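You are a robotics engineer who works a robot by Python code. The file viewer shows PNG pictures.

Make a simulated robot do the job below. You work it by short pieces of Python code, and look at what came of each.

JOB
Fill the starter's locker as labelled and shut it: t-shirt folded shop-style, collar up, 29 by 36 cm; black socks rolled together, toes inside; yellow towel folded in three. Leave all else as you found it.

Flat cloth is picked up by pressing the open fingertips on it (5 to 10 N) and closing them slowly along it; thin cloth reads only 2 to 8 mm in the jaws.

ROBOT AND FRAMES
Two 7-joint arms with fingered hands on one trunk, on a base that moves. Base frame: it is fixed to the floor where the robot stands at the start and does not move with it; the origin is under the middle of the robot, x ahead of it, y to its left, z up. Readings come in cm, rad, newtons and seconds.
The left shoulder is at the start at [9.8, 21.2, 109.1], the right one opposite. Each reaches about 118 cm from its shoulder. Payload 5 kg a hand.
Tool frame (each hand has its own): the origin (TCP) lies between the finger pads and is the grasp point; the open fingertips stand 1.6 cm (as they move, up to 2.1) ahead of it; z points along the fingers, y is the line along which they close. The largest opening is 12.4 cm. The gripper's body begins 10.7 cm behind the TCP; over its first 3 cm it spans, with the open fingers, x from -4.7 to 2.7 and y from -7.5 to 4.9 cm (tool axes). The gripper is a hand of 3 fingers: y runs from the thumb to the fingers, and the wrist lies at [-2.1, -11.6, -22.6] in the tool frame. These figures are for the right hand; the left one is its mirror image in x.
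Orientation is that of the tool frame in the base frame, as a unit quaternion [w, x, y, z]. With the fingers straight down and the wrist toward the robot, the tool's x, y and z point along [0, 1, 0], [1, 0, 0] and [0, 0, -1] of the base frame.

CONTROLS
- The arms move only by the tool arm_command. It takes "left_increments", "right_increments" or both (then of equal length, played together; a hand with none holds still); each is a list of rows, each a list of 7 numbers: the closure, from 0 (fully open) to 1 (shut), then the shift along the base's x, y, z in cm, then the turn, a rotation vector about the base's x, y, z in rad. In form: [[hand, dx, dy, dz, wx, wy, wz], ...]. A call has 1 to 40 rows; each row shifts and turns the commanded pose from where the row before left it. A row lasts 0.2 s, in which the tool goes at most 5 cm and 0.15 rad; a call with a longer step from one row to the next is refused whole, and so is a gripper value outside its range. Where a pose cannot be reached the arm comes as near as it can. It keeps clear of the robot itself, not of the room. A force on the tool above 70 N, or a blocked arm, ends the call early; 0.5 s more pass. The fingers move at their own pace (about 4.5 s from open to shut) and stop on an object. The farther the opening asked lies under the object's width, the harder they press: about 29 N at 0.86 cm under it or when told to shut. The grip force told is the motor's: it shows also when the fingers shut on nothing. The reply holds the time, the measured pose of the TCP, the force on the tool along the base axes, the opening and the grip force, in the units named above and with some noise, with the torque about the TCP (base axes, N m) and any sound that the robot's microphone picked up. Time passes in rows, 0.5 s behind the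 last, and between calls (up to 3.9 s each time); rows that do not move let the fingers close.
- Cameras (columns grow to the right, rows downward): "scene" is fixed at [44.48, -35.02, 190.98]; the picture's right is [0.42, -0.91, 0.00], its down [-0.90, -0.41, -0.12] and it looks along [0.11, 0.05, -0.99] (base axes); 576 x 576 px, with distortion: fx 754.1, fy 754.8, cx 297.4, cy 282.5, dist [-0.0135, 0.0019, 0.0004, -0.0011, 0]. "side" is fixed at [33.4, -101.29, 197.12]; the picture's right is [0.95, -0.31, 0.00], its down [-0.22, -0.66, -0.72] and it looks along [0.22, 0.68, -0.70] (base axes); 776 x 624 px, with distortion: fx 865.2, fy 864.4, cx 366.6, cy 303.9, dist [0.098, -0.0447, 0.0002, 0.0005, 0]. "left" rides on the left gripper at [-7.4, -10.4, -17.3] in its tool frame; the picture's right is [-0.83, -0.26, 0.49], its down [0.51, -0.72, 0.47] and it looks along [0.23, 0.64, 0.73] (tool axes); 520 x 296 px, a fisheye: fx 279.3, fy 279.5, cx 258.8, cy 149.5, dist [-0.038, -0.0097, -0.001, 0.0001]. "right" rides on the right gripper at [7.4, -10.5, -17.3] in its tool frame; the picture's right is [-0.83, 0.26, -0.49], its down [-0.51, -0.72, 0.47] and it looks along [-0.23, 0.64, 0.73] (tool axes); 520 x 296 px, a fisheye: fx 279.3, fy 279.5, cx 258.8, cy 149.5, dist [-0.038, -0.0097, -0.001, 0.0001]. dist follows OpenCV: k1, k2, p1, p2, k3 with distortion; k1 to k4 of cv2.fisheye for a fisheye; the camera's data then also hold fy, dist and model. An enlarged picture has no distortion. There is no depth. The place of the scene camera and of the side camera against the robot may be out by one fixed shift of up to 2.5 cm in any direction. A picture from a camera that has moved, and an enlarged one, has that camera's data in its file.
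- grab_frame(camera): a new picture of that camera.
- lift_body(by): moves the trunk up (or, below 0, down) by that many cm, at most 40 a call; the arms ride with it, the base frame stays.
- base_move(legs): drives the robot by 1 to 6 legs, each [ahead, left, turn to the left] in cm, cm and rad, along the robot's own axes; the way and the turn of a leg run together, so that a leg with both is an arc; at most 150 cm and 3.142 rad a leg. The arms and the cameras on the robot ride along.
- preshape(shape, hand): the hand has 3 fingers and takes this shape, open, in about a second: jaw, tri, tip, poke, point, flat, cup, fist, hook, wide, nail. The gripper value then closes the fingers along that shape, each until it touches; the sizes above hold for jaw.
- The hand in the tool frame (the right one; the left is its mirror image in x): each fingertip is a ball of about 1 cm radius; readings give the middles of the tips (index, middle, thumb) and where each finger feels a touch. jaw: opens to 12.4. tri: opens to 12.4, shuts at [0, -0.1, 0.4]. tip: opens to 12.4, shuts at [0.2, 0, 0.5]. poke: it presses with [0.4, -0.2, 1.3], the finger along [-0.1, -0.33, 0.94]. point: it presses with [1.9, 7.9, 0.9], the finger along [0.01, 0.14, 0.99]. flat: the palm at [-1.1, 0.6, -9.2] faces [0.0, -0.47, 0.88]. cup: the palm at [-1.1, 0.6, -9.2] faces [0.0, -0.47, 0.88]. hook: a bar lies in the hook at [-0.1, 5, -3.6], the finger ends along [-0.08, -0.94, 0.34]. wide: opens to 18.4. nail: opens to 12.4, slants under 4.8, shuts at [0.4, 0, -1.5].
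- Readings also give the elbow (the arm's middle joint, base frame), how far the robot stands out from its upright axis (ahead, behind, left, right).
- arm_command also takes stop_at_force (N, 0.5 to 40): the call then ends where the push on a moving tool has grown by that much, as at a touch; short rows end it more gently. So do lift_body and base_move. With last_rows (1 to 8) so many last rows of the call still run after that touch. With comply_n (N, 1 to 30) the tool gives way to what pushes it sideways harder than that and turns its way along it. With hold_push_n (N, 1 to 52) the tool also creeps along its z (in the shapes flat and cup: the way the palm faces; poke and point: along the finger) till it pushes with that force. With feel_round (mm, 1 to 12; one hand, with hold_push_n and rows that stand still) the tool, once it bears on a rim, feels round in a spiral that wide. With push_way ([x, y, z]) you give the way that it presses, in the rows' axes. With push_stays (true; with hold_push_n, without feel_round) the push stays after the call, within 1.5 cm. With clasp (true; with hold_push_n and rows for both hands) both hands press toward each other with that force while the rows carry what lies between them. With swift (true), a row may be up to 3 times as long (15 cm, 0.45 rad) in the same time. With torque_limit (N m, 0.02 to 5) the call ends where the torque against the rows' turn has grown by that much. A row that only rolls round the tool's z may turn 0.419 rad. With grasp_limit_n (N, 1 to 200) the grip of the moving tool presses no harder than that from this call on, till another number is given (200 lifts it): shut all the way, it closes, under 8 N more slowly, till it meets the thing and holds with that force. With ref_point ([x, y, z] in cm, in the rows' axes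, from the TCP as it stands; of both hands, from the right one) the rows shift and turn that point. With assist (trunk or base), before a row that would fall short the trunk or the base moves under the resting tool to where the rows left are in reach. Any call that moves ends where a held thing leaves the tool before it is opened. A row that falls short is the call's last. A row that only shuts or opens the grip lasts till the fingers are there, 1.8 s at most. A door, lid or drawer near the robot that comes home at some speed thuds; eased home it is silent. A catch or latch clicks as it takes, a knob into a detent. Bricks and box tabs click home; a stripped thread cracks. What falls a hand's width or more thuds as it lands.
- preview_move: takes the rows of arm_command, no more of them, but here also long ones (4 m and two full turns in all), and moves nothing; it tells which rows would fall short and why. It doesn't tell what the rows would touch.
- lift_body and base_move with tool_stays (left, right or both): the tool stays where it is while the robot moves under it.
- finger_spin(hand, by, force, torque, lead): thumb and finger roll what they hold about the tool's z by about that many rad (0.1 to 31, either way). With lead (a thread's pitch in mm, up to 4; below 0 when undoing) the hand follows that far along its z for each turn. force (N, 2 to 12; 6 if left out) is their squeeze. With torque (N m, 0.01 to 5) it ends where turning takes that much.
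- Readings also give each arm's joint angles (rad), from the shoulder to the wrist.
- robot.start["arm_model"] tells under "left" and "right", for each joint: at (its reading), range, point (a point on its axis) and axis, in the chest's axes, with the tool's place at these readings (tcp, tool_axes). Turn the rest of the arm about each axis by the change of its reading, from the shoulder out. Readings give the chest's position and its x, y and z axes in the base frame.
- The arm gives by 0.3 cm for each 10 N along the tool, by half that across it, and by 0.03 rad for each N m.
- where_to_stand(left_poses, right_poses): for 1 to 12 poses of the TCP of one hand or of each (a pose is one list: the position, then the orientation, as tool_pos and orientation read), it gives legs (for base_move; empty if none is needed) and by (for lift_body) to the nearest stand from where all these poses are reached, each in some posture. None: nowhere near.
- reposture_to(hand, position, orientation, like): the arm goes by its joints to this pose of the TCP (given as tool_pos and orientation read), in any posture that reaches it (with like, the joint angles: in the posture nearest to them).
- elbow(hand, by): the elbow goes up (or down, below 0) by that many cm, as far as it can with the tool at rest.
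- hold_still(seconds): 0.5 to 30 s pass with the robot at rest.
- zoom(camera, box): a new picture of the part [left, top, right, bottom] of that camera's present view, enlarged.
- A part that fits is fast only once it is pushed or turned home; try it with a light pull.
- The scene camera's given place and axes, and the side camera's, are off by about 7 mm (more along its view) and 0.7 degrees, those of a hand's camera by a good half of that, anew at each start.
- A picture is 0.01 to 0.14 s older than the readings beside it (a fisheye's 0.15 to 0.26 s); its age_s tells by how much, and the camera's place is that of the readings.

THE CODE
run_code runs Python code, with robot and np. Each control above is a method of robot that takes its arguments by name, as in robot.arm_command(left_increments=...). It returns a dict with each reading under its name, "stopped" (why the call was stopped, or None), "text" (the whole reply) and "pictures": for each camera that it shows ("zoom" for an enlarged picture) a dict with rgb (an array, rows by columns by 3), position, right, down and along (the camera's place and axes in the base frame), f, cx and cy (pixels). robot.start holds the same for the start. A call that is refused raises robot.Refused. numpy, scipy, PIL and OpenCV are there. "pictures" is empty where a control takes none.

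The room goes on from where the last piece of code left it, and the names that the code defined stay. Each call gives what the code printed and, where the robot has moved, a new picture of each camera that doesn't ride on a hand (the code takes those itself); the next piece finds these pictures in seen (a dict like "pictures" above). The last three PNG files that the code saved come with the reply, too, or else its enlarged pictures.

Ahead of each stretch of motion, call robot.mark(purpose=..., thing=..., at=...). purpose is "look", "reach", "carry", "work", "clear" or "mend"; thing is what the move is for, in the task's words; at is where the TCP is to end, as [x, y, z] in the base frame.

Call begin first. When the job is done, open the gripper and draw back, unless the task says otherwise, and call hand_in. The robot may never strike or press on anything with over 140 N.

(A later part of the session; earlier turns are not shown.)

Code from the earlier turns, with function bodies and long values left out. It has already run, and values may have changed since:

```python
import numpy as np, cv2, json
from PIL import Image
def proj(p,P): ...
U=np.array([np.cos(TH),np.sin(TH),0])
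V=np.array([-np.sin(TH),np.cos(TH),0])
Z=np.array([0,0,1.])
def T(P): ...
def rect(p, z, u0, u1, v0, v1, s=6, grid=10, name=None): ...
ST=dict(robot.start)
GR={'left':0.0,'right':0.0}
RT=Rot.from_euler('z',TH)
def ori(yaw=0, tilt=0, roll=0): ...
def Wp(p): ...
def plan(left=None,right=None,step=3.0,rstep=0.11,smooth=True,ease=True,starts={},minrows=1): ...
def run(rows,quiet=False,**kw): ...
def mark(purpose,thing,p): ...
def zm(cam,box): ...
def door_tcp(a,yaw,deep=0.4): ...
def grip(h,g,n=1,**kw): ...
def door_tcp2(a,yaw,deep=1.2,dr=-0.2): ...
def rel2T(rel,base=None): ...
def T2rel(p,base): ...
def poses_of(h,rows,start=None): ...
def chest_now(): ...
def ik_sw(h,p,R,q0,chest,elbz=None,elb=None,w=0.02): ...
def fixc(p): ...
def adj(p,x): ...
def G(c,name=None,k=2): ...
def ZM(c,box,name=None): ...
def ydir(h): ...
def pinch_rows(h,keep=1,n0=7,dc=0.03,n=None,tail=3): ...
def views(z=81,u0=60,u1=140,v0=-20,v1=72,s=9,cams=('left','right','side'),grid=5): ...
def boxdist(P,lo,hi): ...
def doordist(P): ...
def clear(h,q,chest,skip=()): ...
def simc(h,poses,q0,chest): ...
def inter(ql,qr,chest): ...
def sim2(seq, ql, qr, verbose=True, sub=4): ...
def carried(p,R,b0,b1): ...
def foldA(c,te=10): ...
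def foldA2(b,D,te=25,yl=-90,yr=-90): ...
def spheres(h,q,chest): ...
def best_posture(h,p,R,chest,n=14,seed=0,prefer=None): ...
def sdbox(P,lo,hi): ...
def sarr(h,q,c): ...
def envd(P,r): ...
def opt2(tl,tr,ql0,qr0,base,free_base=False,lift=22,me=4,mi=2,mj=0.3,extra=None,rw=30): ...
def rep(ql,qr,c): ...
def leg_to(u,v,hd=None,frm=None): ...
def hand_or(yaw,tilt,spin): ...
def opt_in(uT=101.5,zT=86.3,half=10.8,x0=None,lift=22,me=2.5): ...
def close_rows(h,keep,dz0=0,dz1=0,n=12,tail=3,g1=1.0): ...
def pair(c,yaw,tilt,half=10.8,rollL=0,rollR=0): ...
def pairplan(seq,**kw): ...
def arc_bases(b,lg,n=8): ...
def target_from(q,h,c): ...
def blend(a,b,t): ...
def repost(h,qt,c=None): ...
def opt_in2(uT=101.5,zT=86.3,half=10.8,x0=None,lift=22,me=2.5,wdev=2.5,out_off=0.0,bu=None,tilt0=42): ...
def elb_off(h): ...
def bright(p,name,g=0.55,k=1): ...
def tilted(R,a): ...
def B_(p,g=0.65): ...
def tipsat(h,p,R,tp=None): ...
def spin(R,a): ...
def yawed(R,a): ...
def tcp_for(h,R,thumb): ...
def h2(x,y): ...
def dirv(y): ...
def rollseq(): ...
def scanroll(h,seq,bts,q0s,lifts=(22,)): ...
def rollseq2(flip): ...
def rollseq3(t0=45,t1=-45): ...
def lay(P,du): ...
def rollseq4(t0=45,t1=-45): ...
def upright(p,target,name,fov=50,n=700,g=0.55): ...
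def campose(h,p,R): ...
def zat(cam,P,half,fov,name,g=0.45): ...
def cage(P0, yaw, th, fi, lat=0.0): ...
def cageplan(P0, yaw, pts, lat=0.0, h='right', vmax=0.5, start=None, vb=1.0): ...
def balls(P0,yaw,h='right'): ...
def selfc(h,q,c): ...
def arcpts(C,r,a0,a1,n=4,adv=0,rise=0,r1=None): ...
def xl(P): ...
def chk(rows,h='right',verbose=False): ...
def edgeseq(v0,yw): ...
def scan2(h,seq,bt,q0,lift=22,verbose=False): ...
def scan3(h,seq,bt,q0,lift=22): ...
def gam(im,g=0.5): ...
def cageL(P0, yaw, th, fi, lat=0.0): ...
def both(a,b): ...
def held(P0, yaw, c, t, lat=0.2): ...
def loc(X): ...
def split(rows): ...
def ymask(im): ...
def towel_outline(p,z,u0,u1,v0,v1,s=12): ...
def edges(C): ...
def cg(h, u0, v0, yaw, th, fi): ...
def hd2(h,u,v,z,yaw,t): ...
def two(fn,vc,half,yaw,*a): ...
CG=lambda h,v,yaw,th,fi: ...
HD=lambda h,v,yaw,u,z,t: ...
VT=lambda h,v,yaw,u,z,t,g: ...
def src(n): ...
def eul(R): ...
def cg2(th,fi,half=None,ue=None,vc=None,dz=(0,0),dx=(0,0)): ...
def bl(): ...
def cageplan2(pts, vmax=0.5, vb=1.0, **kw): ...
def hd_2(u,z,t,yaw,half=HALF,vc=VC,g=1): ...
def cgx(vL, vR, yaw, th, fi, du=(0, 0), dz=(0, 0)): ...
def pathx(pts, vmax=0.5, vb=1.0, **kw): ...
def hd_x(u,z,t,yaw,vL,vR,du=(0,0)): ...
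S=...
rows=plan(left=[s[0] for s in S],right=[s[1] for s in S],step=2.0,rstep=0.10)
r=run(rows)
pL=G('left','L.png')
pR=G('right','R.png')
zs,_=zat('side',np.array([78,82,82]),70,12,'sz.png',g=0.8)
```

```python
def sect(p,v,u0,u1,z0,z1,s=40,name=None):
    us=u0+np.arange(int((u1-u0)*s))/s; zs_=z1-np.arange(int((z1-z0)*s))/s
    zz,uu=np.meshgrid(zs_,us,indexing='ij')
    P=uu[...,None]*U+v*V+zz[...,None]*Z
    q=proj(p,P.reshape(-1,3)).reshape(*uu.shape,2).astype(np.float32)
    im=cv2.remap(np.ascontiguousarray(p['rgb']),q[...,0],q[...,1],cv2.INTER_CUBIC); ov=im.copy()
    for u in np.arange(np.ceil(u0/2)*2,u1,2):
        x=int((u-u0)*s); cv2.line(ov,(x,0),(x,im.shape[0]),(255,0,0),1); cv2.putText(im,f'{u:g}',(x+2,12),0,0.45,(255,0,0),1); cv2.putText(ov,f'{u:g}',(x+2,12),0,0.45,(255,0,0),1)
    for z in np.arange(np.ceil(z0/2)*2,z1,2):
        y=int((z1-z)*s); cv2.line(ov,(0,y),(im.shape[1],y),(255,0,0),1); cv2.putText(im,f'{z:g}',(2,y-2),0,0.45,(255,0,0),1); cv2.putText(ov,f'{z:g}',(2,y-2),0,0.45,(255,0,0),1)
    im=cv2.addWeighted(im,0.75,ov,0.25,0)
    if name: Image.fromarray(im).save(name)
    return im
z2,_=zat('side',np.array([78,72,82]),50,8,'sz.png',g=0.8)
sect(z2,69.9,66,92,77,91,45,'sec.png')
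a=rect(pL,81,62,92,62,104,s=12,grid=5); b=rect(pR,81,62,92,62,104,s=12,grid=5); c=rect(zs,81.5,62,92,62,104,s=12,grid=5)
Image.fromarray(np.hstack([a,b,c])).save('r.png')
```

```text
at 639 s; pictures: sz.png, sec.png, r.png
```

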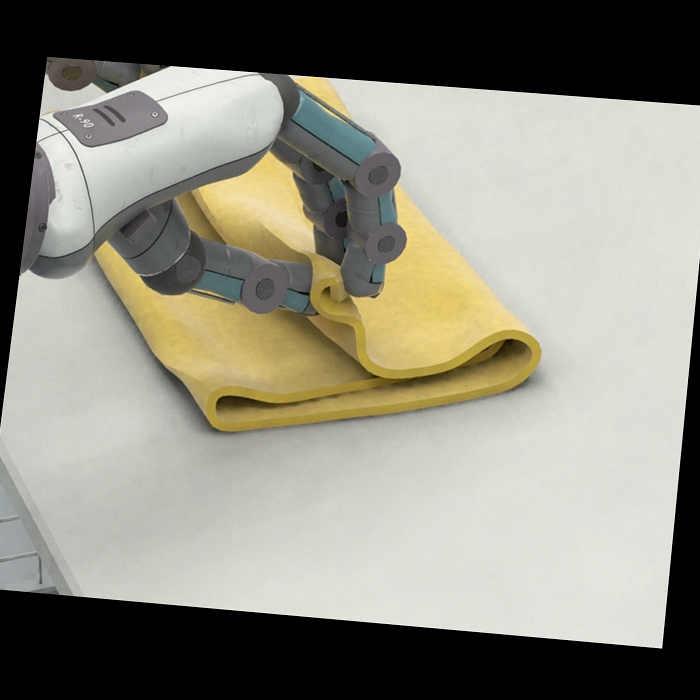

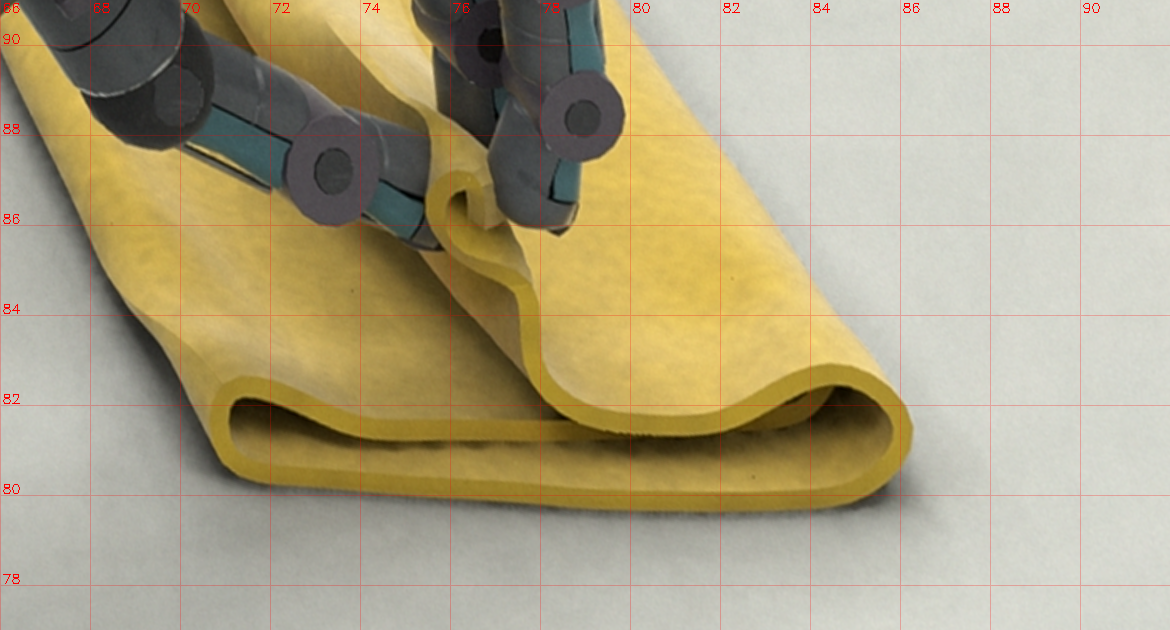

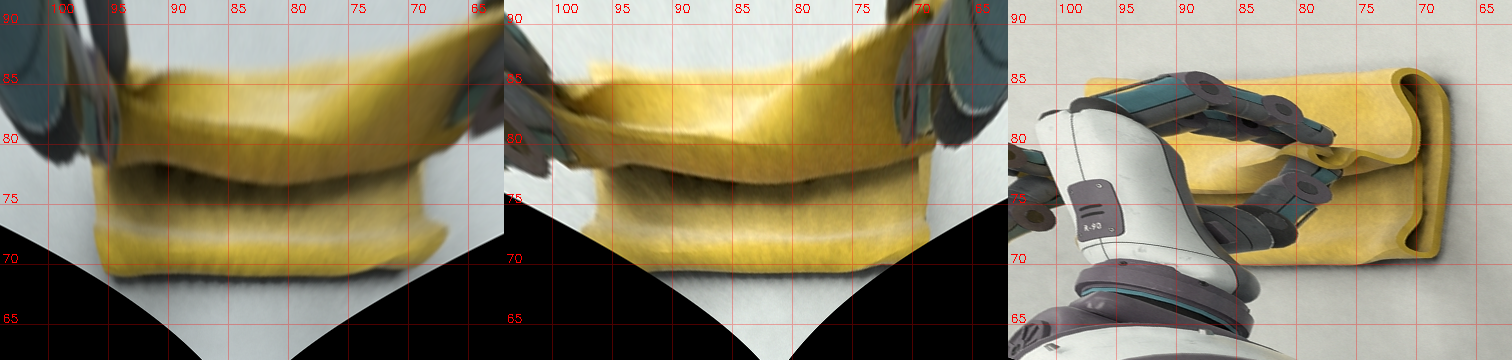

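```python
S=[hd_x(73.6,4.7,40,8,93.5,71.7,(-0.75,0.75))]
r1=plan(left=[s[0] for s in S],right=[s[1] for s in S],step=0.8,rstep=0.08)
r=run(r1,quiet=True); print(r['stopped'])
pts=[(93.5,71.7,8,72.55,3.85,74.65,5.55,1,-0.75,0.75),
     (93.6,71.6,8,69.6,4.3,74.6,5.5,0.6,-0.75,0.75)]
rows=pathx(pts,vmax=0.45)
for h in('left','right'):
    rr=rows[h+'_increments']; rows[h+'_increments']=[[0.9,0,0,0,0,0,0]]*2+[[min(x[0],0.9)]+x[1:] for x in rr]
mark('clear','yellow towel',cgx(93.6,71.6,8,(69.6,4.3),(74.6,5.5))[1][0])
r=run(rows); bl()
pL=G('left','L.png'); pR=G('right','R.png')
zs,_=zat('side',np.array([76,78,82]),60,10,'sz.png',g=0.8)
```

```text
None
t 643.9 stopped: None | base [-13.03, 81.89, 0.169] trunk [-49.9, 6.4]
 left: p [71.24 93.5  85.19] y [ 0.96 -0.14  0.23] z [ 0.23 -0.03 -0.97] F [-0.6 -0.2 -0.2] w 2.94 gf 0.0 elb [ 26. 130.  95.] q [ 0.76  0.61 -0.74  2.    0.15 -1.18  0.78]
 right: p [72.72 71.51 85.13] y [0.96 0.13 0.23] z [ 0.23  0.03 -0.97] F [0.2 0.7 0.7] w 3.01 gf 0.1 elb [ 38.  29. 117.] q [ 1.52  0.82 -1.69  1.96  0.24 -1.02  1.46]
  left idx [12.24 92.28  5.37] mid [12.7  94.75  5.36] th [ 7.47 93.81  4.28]
  right idx [13.84 72.7   5.33] mid [14.14 70.32  5.36] th [ 8.96 71.16  4.27]
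at 644 s; pictures: scene, side, L.png, R.png, sz.png
```

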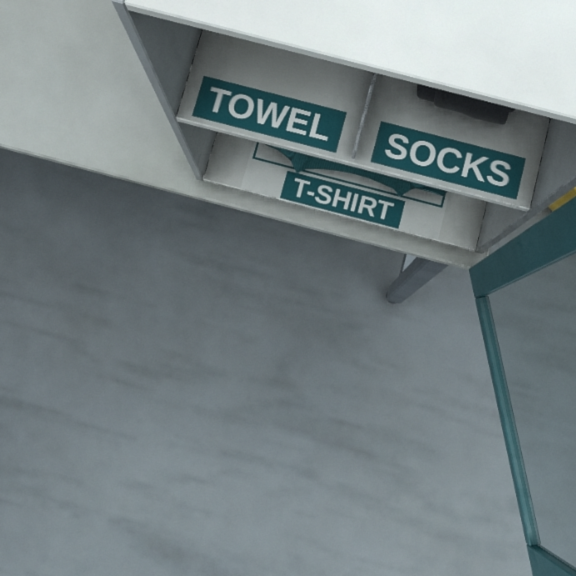

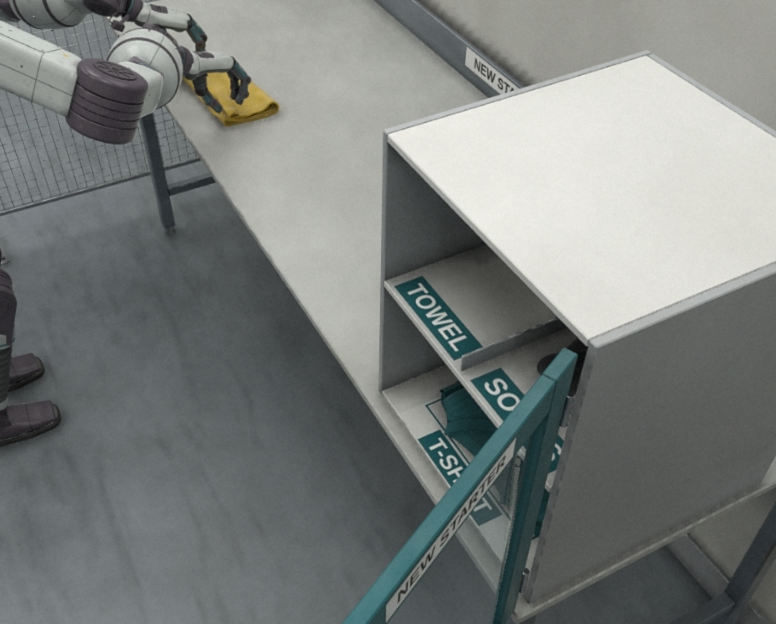

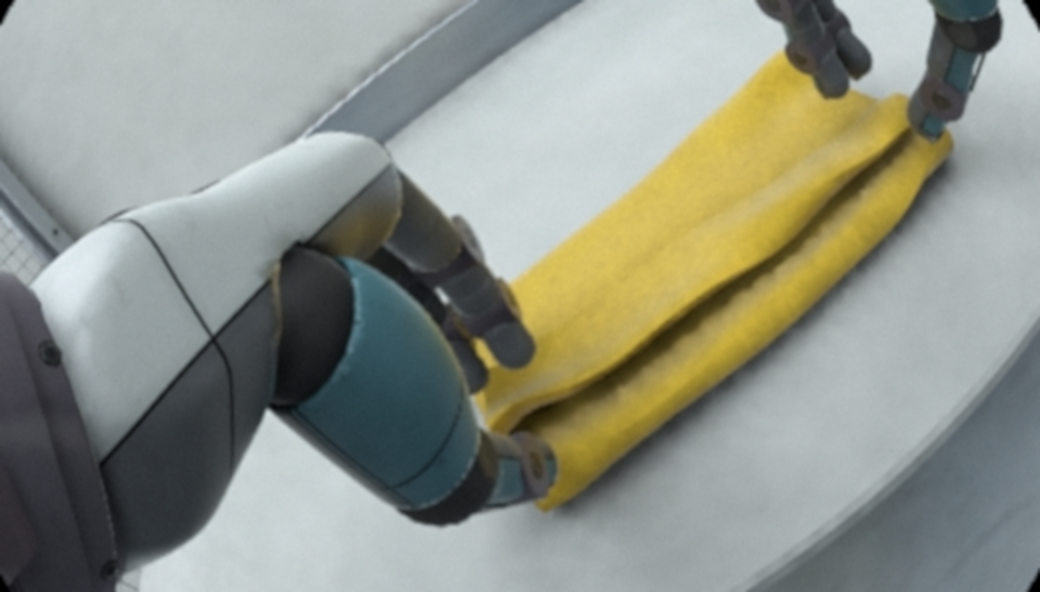

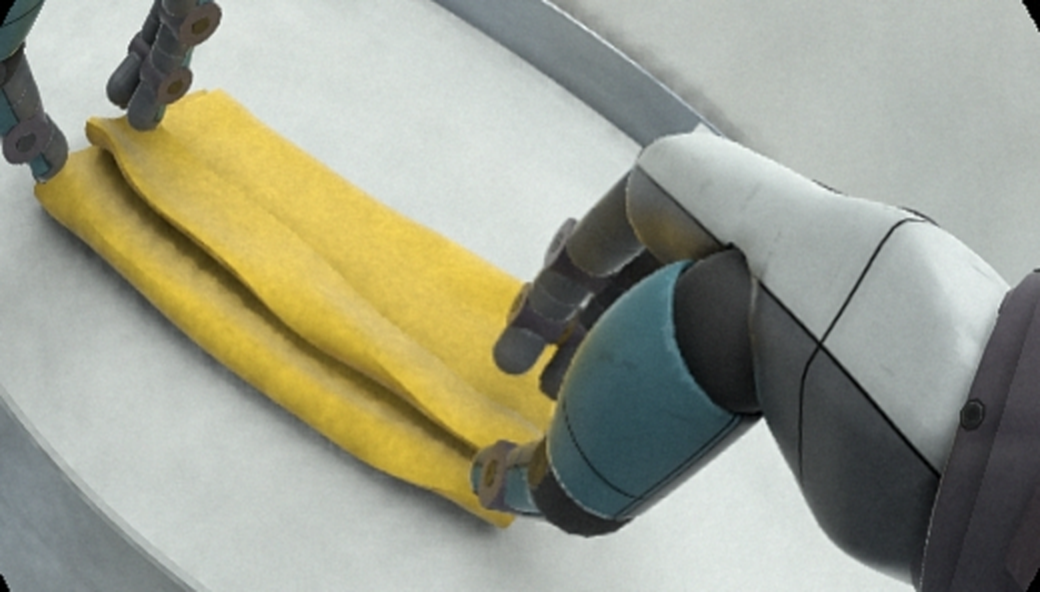

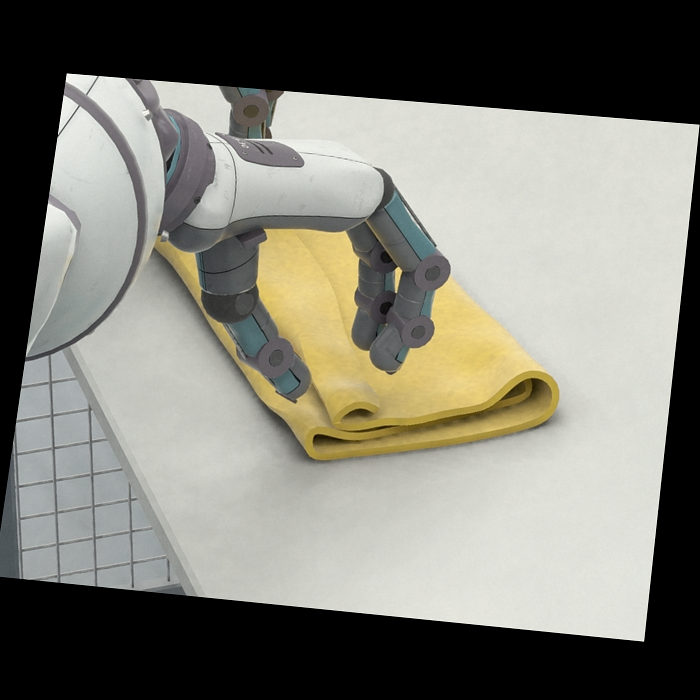

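```python
z2,_=zat('side',np.array([77,72,82]),45,7,'sz.png',g=0.8)
sect(z2,69.9,66,90,78,90,50,'sec.png')
zl=ZM('left',[180,20,500,280]); zr=ZM('right',[10,20,330,280])
a=rect(pL,82.4,62,90,62,104,s=16,grid=5); b=rect(pR,82.4,62,90,62,104,s=16,grid=5)
def enh(im):
    g=im[...,0].astype(float)*0.5+im[...,1]*0.5; bl_=cv2.GaussianBlur(g,(0,0),25); return np.clip(128+(g-bl_)*5,0,255).astype(np.uint8)
Image.fromarray(np.vstack([np.hstack([a,b]),np.repeat(np.hstack([enh(a),enh(b)])[...,None],3,2)])).save('r.png')
```

```text
at 644 s; pictures: sz.png, sec.png, r.png
```

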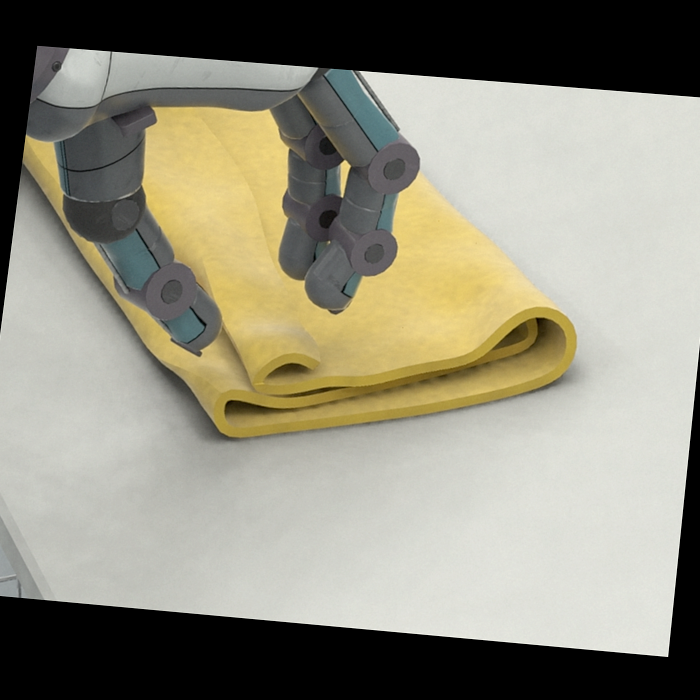

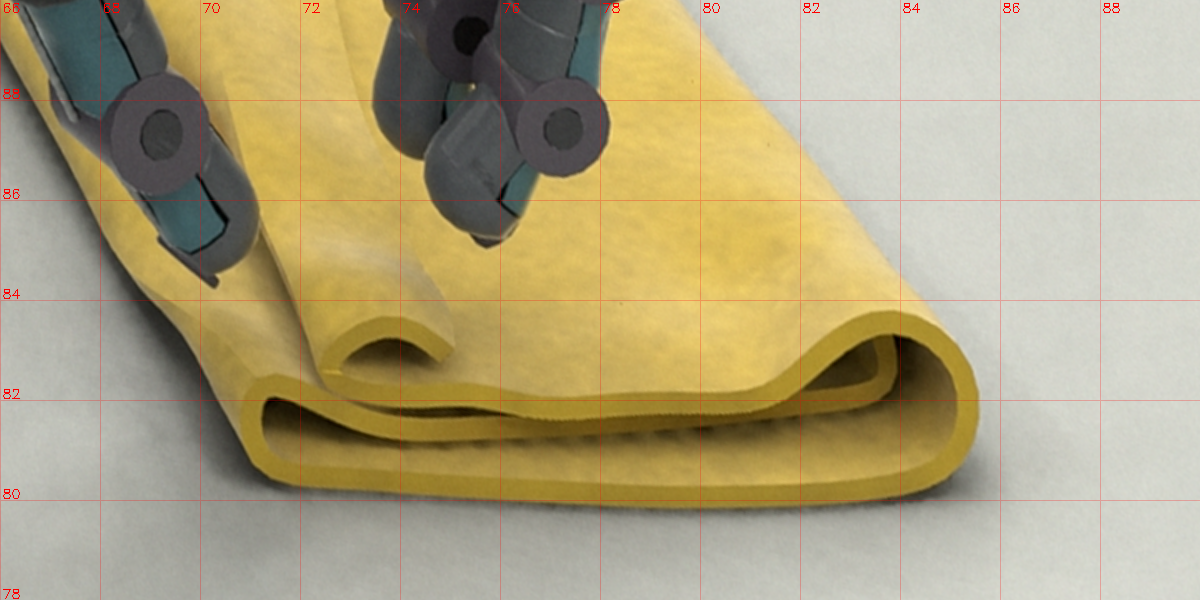

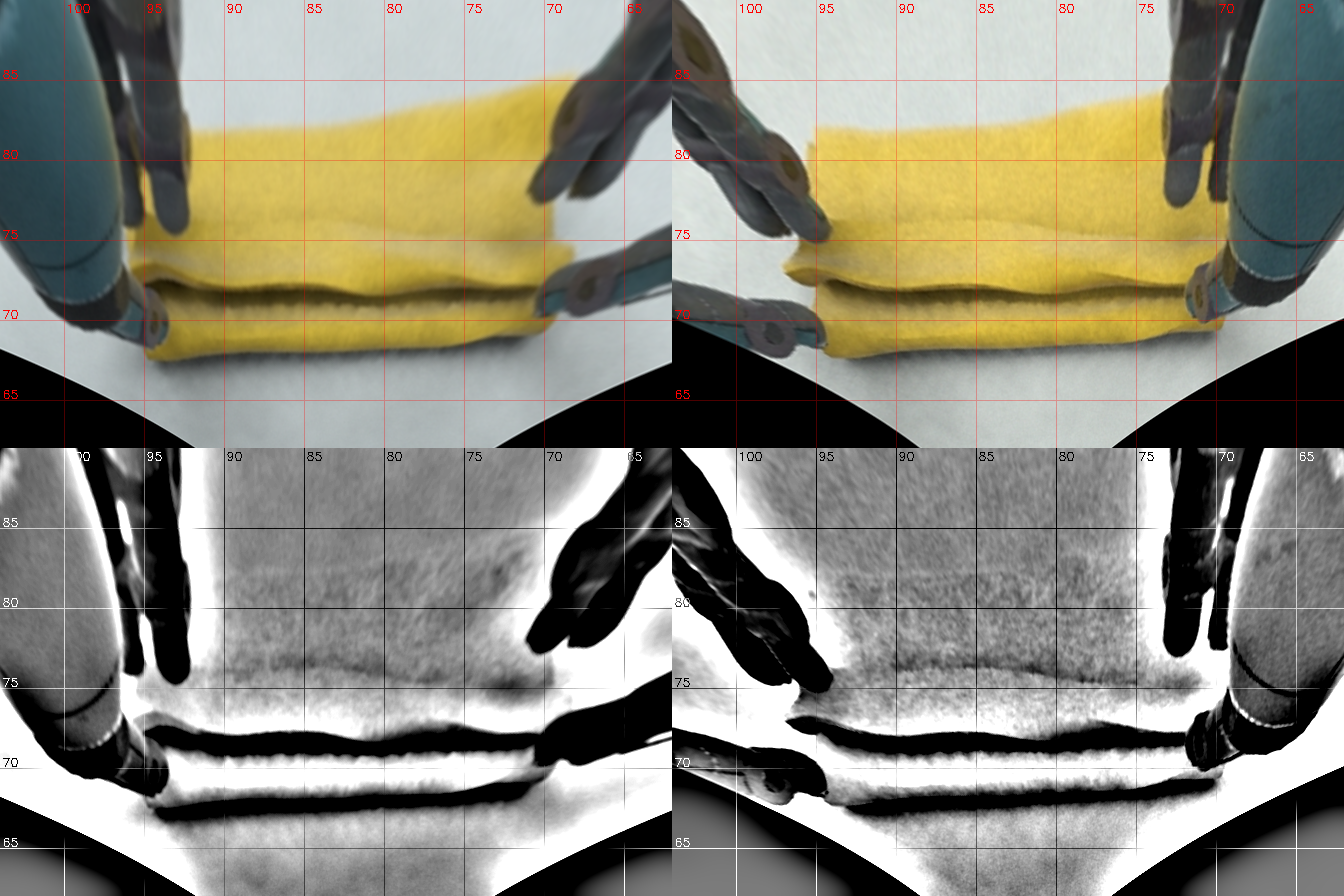

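```python
zl=ZM('left',[215,130,325,240],'zl.png'); zr=ZM('right',[10,20,120,130],'zr.png')
zs,_=zat('side',np.array([76,94,82]),40,6,'sz.png',g=0.8)
```

```text
at 644 s; pictures: zl.png, zr.png, sz.png
```

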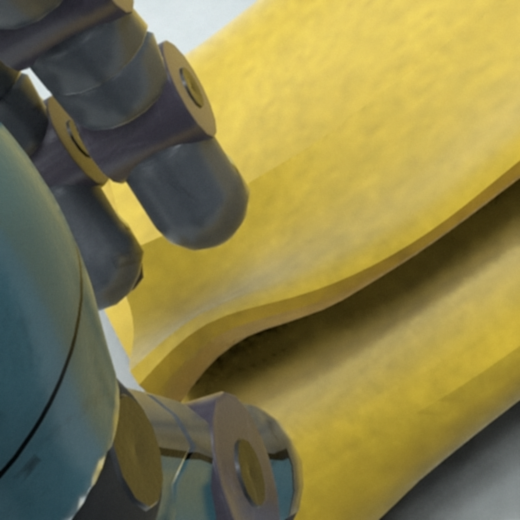

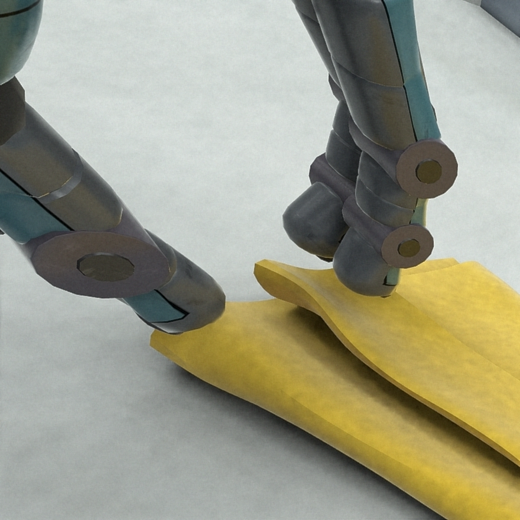

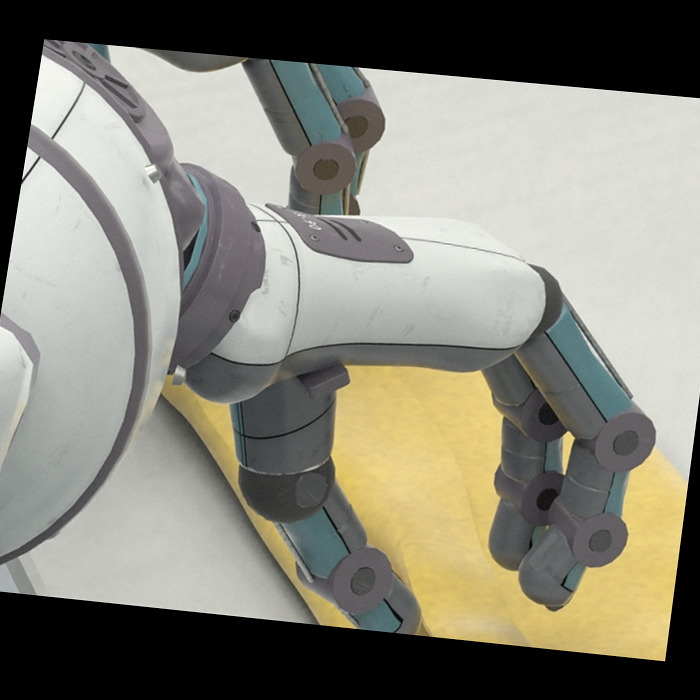

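```python
pts=[(93.6,71.6,8,69.6,4.3,74.6,5.5,1,-0.75,0.75),
     (93.6,71.5,8,71.5,6.0,77.0,4.9,1.0,0,0),
     (93.6,71.5,8,71.6,5.5,76.9,2.9,0.7,0,0),
     (93.6,71.5,8,70.0,5.5,75.2,2.95,0.6,0,0),
     (93.6,71.5,8,68.0,6.0,73.3,3.8,0.6,0,0),
     (93.6,71.5,8,65.8,5.4,71.2,4.1,0.7,0,0),
     (93.6,71.5,8,63.3,4.5,68.8,3.9,0.8,-0.3,0.3),
     (93.6,71.5,8,61.8,4.4,67.3,4.0,0.8,-0.4,0.4)]
rows=pathx(pts)
chk(rows)
mark('work','yellow towel',cgx(93.6,71.5,8,(61.8,4.4),(67.3,4.0))[1][0])
r=run(rows); bl()
pL=G('left','L.png'); pR=G('right','R.png')
zs,_=zat('side',np.array([76,78,82]),60,10,'sz.png',g=0.8)
```

```text
24 rows {'err': 0, 'inter': 2.7, 'env': 99, 'margin': 0.46, 'selfc': 7.2}
t 649.8 stopped: None | base [-13.03, 81.89, 0.169] trunk [-49.9, 6.4]
 left: p [64.2  93.65 84.47] y [ 0.99 -0.14 -0.07] z [-0.07  0.01 -1.  ] F [-0.3  0.2 -0.2] w 3.46 gf 0.0 elb [ 27. 130.  96.] q [ 0.81  0.62 -0.75  2.05  0.41 -1.47  0.75]
 right: p [64.96 71.56 84.72] y [ 0.99  0.14 -0.07] z [-0.07 -0.   -1.  ] F [0.7 0.4 0.2] w 3.51 gf 0.0 elb [ 39.  29. 121.] q [ 1.63  0.83 -1.76  2.03  0.63 -1.1   1.34]
  left idx [ 5.46 92.38  3.87] mid [ 5.73 94.88  3.84] th [ 0.11 93.93  4.38]
  right idx [ 6.2  72.78  4.09] mid [ 6.5  70.38  4.12] th [ 0.8  71.18  4.56]
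at 650 s; pictures: scene, side, L.png, R.png, sz.png
```

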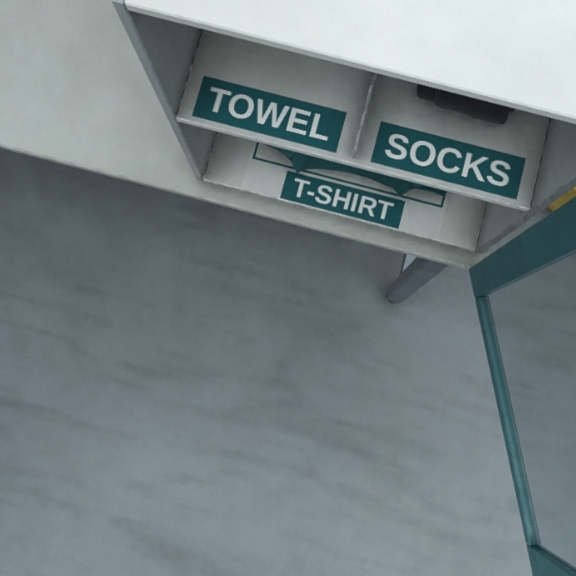

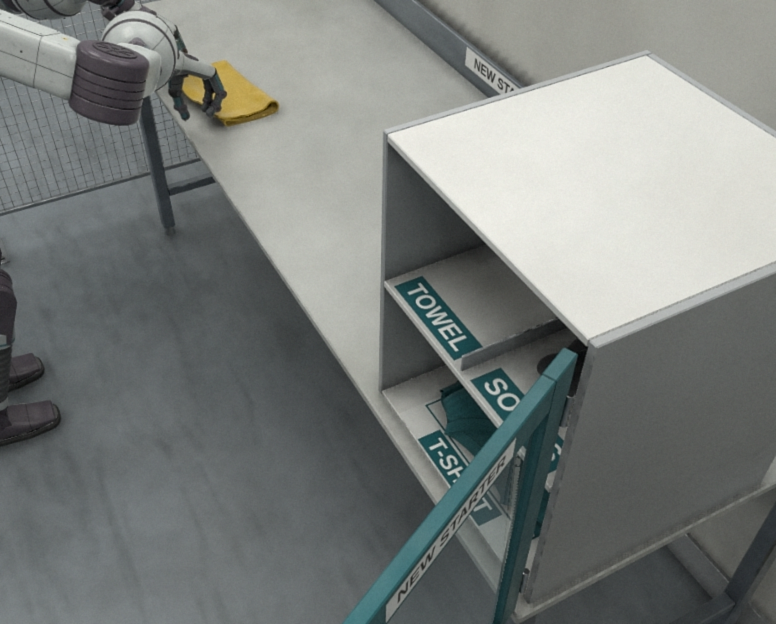

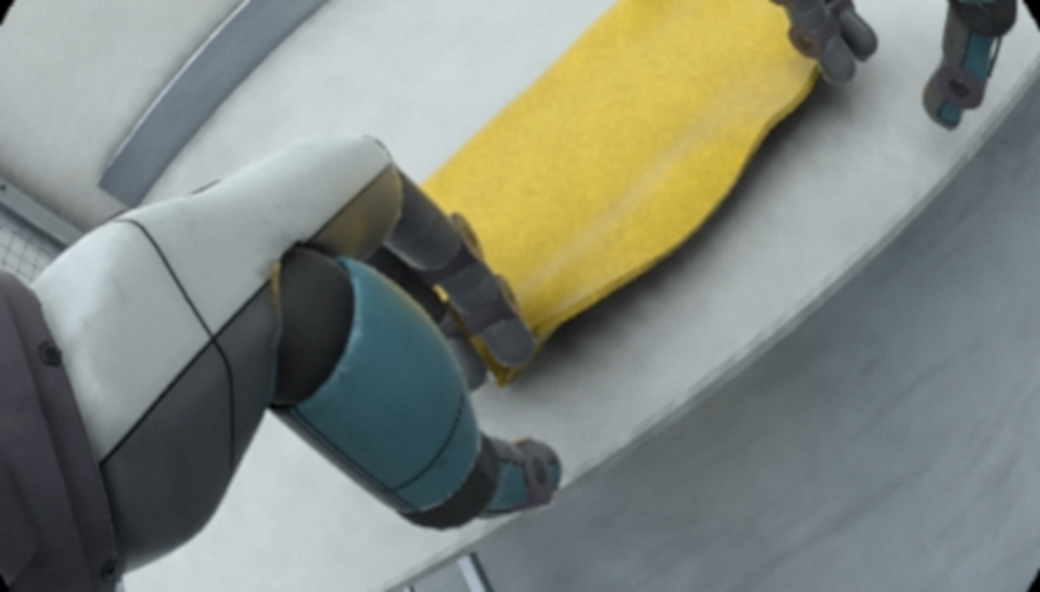

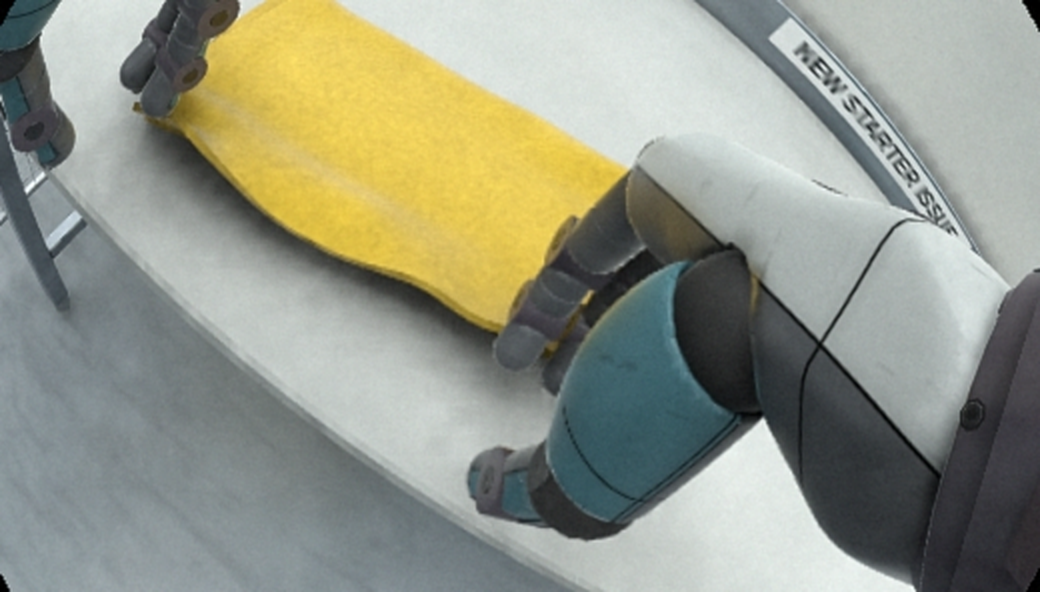

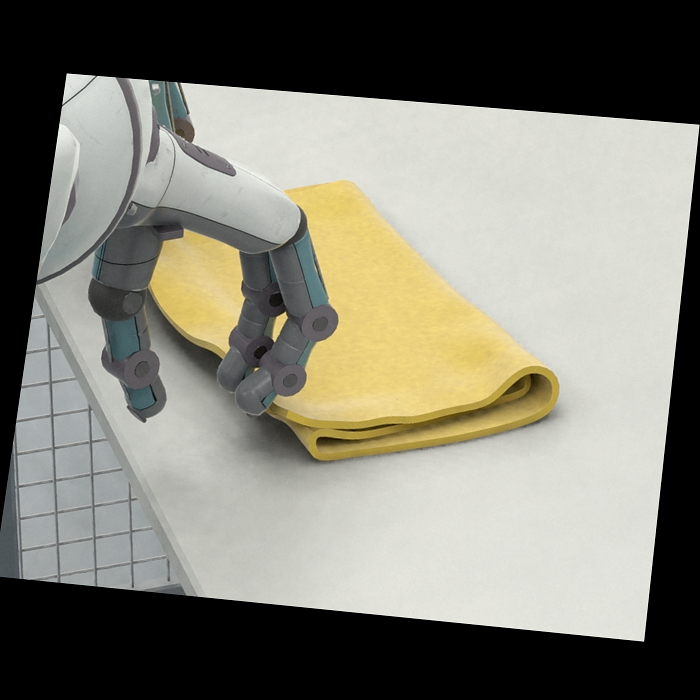

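```python
z2,_=zat('side',np.array([77,72,82]),45,7,'sz.png',g=0.8)
sect(z2,69.9,64,88,78,90,50,'sec.png')
ims=[]
for p in(pL,pR,zs): ims.append(rect(p,82.4,60,90,62,104,s=13,grid=5))
Image.fromarray(np.hstack(ims)).save('r.png')
for zz in (81.5,82.4,83.2):
    print(zz)
    for p in (pL,pR):
        C=towel_outline(p,zz,58,92,62,104)
        print('  near',[(v,float(round(C[np.abs(C[:,1]-v)<0.3][:,0].min(),1))) for v in (72,75,78,81,84,87,90,92) if (np.abs(C[:,1]-v)<0.3).any()])
        print('  far ',[(v,float(round(C[np.abs(C[:,1]-v)<0.3][:,0].max(),1))) for v in (72,75,78,81,84,87,90,92) if (np.abs(C[:,1]-v)<0.3).any()])
```

```text
81.5
  near [(72, 69.4), (75, 68.7), (78, 68.2), (81, 67.2), (84, 66.8), (87, 66.8), (90, 67.1), (92, 67.4)]
  far  [(72, 81.1), (75, 84.9), (78, 84.2), (81, 83.3), (84, 82.7), (87, 82.4), (90, 82.1), (92, 81.8)]
  near [(72, 82.2), (75, 68.8), (78, 68.5), (81, 67.5), (84, 66.8), (87, 66.8), (90, 66.9), (92, 66.9)]
  far  [(72, 86.1), (75, 85.2), (78, 84.6), (81, 83.7), (84, 82.8), (87, 82.4), (90, 82.1), (92, 81.8)]
82.4
  near [(72, 69.3), (75, 68.1), (78, 67.8), (81, 66.8), (84, 66.2), (87, 66.3), (90, 66.6), (92, 67.0)]
  far  [(72, 79.0), (75, 83.6), (78, 83.0), (81, 82.2), (84, 81.5), (87, 81.2), (90, 80.8), (92, 80.6)]
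  near [(72, 82.1), (75, 68.2), (78, 67.9), (81, 66.8), (84, 66.3), (87, 66.3), (90, 66.5), (92, 66.2)]
  far  [(72, 84.8), (75, 83.9), (78, 83.2), (81, 82.4), (84, 81.6), (87, 81.2), (90, 80.8), (92, 80.6)]
83.2
  near [(72, 70.9), (75, 67.6), (78, 67.2), (81, 66.3), (84, 65.8), (87, 65.8), (90, 66.1), (92, 67.5)]
  far  [(72, 77.2), (75, 81.8), (78, 81.9), (81, 81.2), (84, 80.4), (87, 80.2), (90, 79.8), (92, 79.6)]
  near [(72, 82.4), (75, 67.8), (78, 67.4), (81, 66.3), (84, 65.8), (87, 65.8), (90, 66.1), (92, 65.7)]
  far  [(72, 83.6), (75, 82.8), (78, 82.2), (81, 81.2), (84, 80.5), (87, 80.2), (90, 79.8), (92, 79.6)]
at 650 s; pictures: sz.png, sec.png, r.png
```

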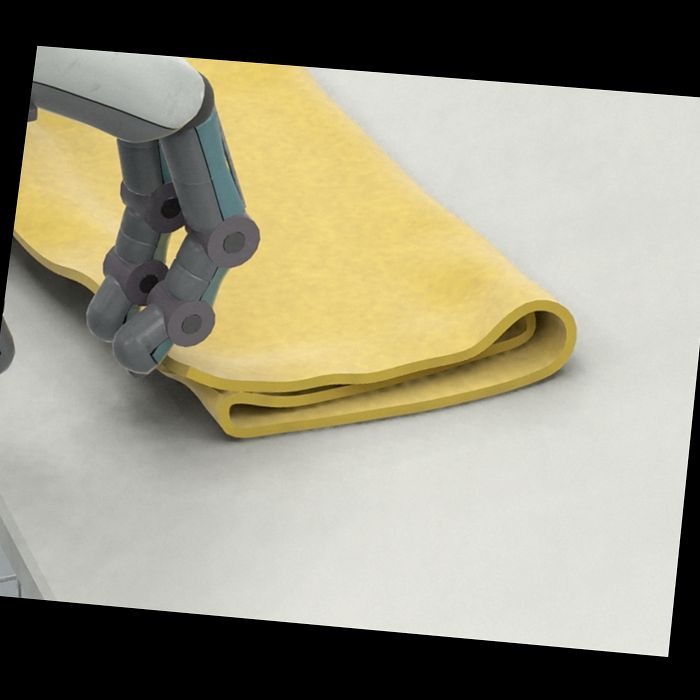

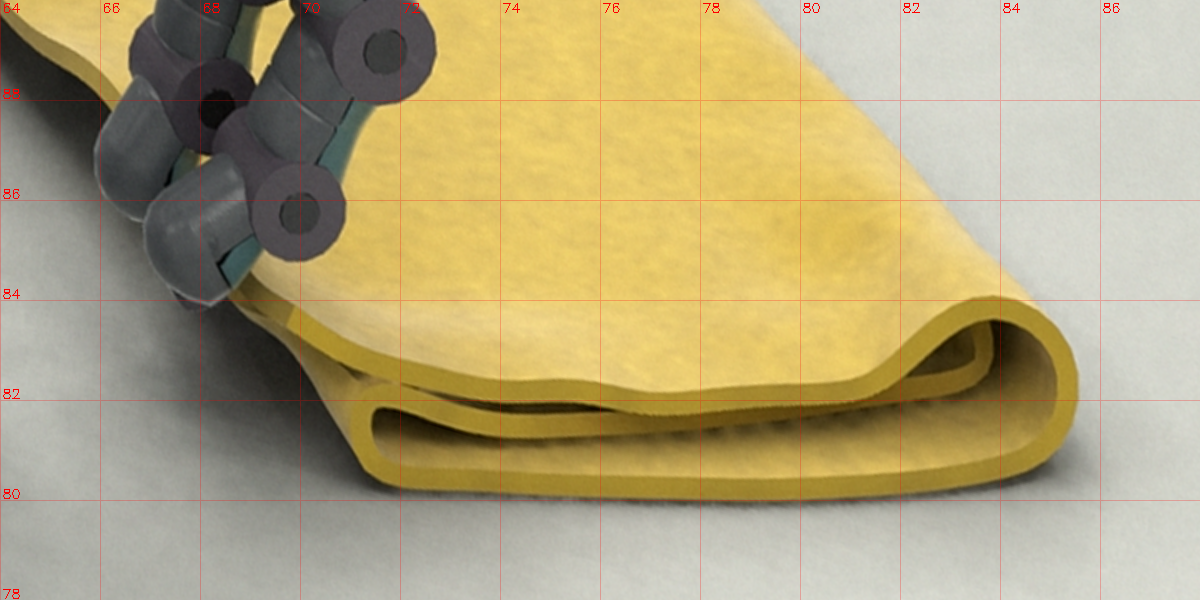

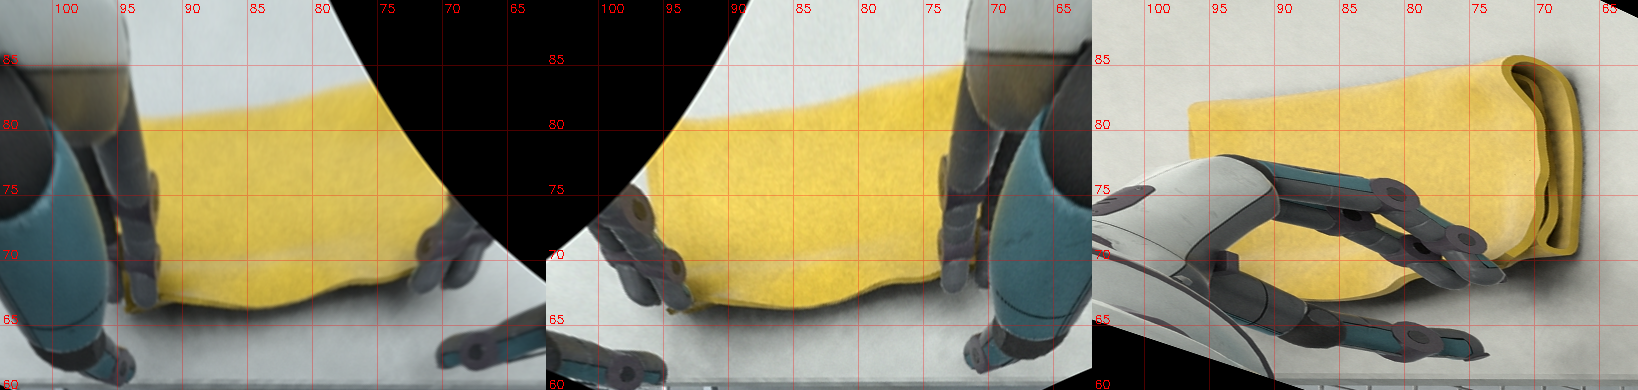

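```python
ql=np.array(ST['left_joint angles']);qr=np.array(ST['right_joint angles']);c=chest_now()
PP=np.array([74.6,89.7,82.7])
seq=[(c,(np.array([58,104,91.]),ori(-25,5)),(np.array([70,75,90.]),ori(45,0))),
     (c,(np.array([58,106,92.]),ori(-30,5)),(PP+[0,0,4],ori(103,0))),
     (c,(np.array([58,106,92.]),ori(-30,5)),(PP,ori(103,0))),
     (c,(np.array([58,106,92.]),ori(-30,5)),(PP+[1,-10,18],ori(95,10))),
     (c,(np.array([58,106,92.]),ori(-30,5)),(np.array([74,68,112.]),ori(50,25))),
     (c,(np.array([58,106,92.]),ori(-30,5)),(np.array([73,64,120.]),ori(8,40)))]
res,ql2,qr2=sim2(seq,ql,qr,verbose=True); print(res)
def ins_seq(yaw=8,v=-32.4,roll=0):
    return [(np.array([u,v,z]),ori(yaw,t,roll)) for u,z,t in((57,120,40),(66,119,40),(76,116,38),(86,113,34),(95,111.5,30),(97,110.3,28))]
for bu in(-12,-16,-20):
    for bv in(-6,-10,-14,-18):
        print(bu,bv,scan2('right',ins_seq(),(bu,bv,0),qr2)[0])
```

```text
l [ 58. 104.  91.] err 0.0 q [ 0.6  1.  -0.6  2.3  0.7 -1.1  0.5] elb [ 17. 144. 107.] m0.23j4 {'fence': (-2.0, 'elbow')}
   r [70. 75. 90.] err 0.0 q [ 1.8  0.8 -1.9  1.9  1.1 -0.7  0.5] elb [ 42.  30. 127.] m0.63j4 {}
   inter (24.6, 'hand', 'hand')
   l [ 58. 106.  92.] err 0.0 q [ 0.6  1.1 -0.6  2.3  0.8 -1.   0.4] elb [ 16. 146. 110.] m0.25j4 {'fence': (-3.8, 'elbow')}
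   r [75. 90. 87.] err 0.0 q [ 1.7  0.4 -1.7  1.3  2.  -0.9 -1.1] elb [ 51.  47. 121.] m0.78j2 {}
   inter (15.4, 'hand', 'hand')
   l [ 58. 106.  92.] err 0.0 q [ 0.6  1.1 -0.6  2.3  0.8 -1.   0.4] elb [ 16. 146. 110.] m0.25j4 {'fence': (-3.8, 'elbow')}
   r [75. 90. 83.] err 0.0 q [ 1.7  0.4 -1.7  1.2  2.  -0.9 -1.2] elb [ 51.  48. 119.] m0.76j2 {}
   inter (16.7, 'hand', 'hand')
   l [ 58. 106.  92.] err 0.0 q [ 0.6  1.1 -0.6  2.3  0.8 -1.   0.4] elb [ 16. 146. 110.] m0.25j4 {'fence': (-3.8, 'elbow')}
   r [ 76.  80. 101.] err 0.0 q [ 1.8  0.6 -1.5  1.5  2.2 -1.  -1.1] elb [ 46.  35. 125.] m0.70j5 {}
   inter (26.0, 'hand', 'hand')
   l [ 58. 106.  92.] err 0.0 q [ 0.6  1.1 -0.6  2.3  0.8 -1.   0.4] elb [ 16. 146. 110.] m0.25j4 {'fence': (-3.8, 'elbow')}
   r [ 74.  68. 112.] err 0.0 q [ 2.   1.1 -1.8  2.   1.6 -0.4 -0.1] elb [ 31.  21. 133.] m0.56j4 {}
   inter (40.7, 'hand', 'hand')
   l [ 58. 106.  92.] err 0.0 q [ 0.6  1.1 -0.6  2.3  0.8 -1.   0.4] elb [ 16. 146. 110.] m0.25j4 {'fence': (-3.8, 'elbow')}
   r [ 73.  64. 120.] err 0.0 q [ 1.7  1.1 -1.4  2.3  0.2 -1.   1.4] elb [ 29.  20. 128.] m0.21j4 {}
   inter (37.1, 'cam', 'cam')
{'err': np.float64(0.0), 'inter': 15.4, 'env': -3.8, 'margin': np.float64(0.21)}
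-12 -6 {'err': 0.0, 'm': 0.17, 'j': 4, 'env': -1.1, 'selfc': 7.7}
-12 -10 {'err': 0.0, 'm': 0.15, 'j': 4, 'env': -1.0, 'selfc': 7.9}
-12 -14 {'err': 0.0, 'm': 0.14, 'j': 4, 'env': -1.4, 'selfc': 8.0}
-12 -18 {'err': 0.0, 'm': 0.14, 'j': 4, 'env': -5.0, 'selfc': 8.2}
-16 -6 {'err': 0.0, 'm': 0.27, 'j': 4, 'env': -1.3, 'selfc': 7.2}
-16 -10 {'err': 0.0, 'm': 0.25, 'j': 4, 'env': -1.1, 'selfc': 7.4}
-16 -14 {'err': 0.0, 'm': 0.24, 'j': 4, 'env': -0.9, 'selfc': 7.6}
-16 -18 {'err': 0.0, 'm': 0.24, 'j': 4, 'env': -2.4, 'selfc': 7.7}
-20 -6 {'err': 0.2, 'm': 0.15, 'j': 4, 'env': -0.8, 'selfc': 5.9}
-20 -10 {'err': 0.0, 'm': 0.26, 'j': 4, 'env': -0.9, 'selfc': 6.4}
-20 -14 {'err': 0.0, 'm': 0.31, 'j': 4, 'env': -0.7, 'selfc': 6.7}
-20 -18 {'err': 0.0, 'm': 0.31, 'j': 4, 'env': -0.6, 'selfc': 6.8}
at 650 s; pictures: none, as the robot has not moved
```

```python
for bt in((-15,-8,0),(-15,-13,0)):
    print(bt); print(scan2('right',ins_seq(),bt,qr2,verbose=True)[0])
print('yaw/roll variants')
for yaw,roll in((8,0),(12,0),(8,8),(8,-8),(5,12),(5,-12)):
    p=np.array([97,-32.4,110.3]);R=ori(yaw,28,roll);Rt=(RT.inv()*R)
    print(yaw,roll,'cam',(p+Rt.apply([7.6,-11,-18.3])).round(1),'wrist',(p+Rt.apply([-2.1,-11.6,-22.6])).round(1))
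```

```text
(-15, -8, 0)
[ 57.  -32.4 120. ] [ 1.74  1.26 -1.4   2.28  0.27 -0.91  1.35] [  8. -74. 129.] {} 9.3
[ 66.  -32.4 119. ] [ 1.74  1.12 -1.42  2.05  0.28 -0.82  1.3 ] [ 14. -71. 128.] {'top': (1.9, 'hand')} 9.1
[ 76.  -32.4 116. ] [ 1.75  0.97 -1.45  1.76  0.33 -0.69  1.23] [ 20. -67. 127.] {'top': (3.9, 'hand')} 8.9
[ 86.  -32.4 113. ] [ 1.81  0.78 -1.53  1.4   0.51 -0.55  1.08] [ 26. -60. 127.] {'lwall': (3.1, 'cam'), 'top': (0.5, 'wrist')} 8.4
[ 95.  -32.4 111.5] [ 1.9   0.56 -1.7   0.97  0.93 -0.38  0.78] [ 32. -52. 130.] {'lwall': (3.0, 'cam'), 'top': (-1.0, 'fore')} 7.8
[ 97.  -32.4 110.3] [ 1.92  0.48 -1.76  0.82  1.18 -0.35  0.58] [ 34. -48. 130.] {'lwall': (2.9, 'cam'), 'top': (-1.2, 'fore')} 7.5
{'err': 0.0, 'm': 0.23, 'j': 4, 'env': -1.2, 'selfc': 7.5}
(-15, -13, 0)
[ 57.  -32.4 120. ] [ 1.74  1.15 -1.41  2.3   0.25 -1.03  1.37] [ 13. -76. 128.] {'door': (2.0, 'elbow')} 9.4
[ 66.  -32.4 119. ] [ 1.75  1.04 -1.42  2.07  0.25 -0.92  1.33] [ 17. -74. 127.] {'top': (1.9, 'hand'), 'door': (0.9, 'elbow')} 9.3
[ 76.  -32.4 116. ] [ 1.75  0.89 -1.45  1.77  0.3  -0.78  1.27] [ 22. -69. 126.] {'top': (3.9, 'hand'), 'door': (2.7, 'elbow')} 9.0
[ 86.  -32.4 113. ] [ 1.8   0.72 -1.51  1.42  0.46 -0.62  1.13] [ 28. -63. 127.] {'lwall': (3.1, 'cam'), 'top': (0.4, 'wrist')} 8.6
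[ 95.  -32.4 111.5] [ 1.88  0.51 -1.64  0.99  0.81 -0.45  0.86] [ 33. -54. 129.] {'lwall': (3.0, 'cam'), 'top': (-0.8, 'fore')} 8.0
[ 97.  -32.4 110.3] [ 1.89  0.44 -1.69  0.84  1.01 -0.41  0.7 ] [ 35. -51. 130.] {'lwall': (2.9, 'cam'), 'top': (-0.9, 'fore')} 7.7
{'err': 0.0, 'm': 0.21, 'j': 4, 'env': -0.9, 'selfc': 7.7}
yaw/roll variants
8 0 cam [ 77.8 -27.4 121.3] wrist [ 76.6 -37.4 124.8]
12 0 cam [ 77.5 -28.8 121.3] wrist [ 77.  -38.8 124.8]
8 8 cam [ 78.  -29.  122.2] wrist [ 76.9 -39.4 124.4]
8 -8 cam [ 77.6 -26.  120.1] wrist [ 76.4 -35.4 125. ]
5 12 cam [ 78.3 -28.9 122.6] wrist [ 76.7 -39.3 124.1]
5 -12 cam [ 77.9 -24.3 119.5] wrist [ 76.1 -33.3 124.9]
at 650 s; pictures: none, as the robot has not moved
```

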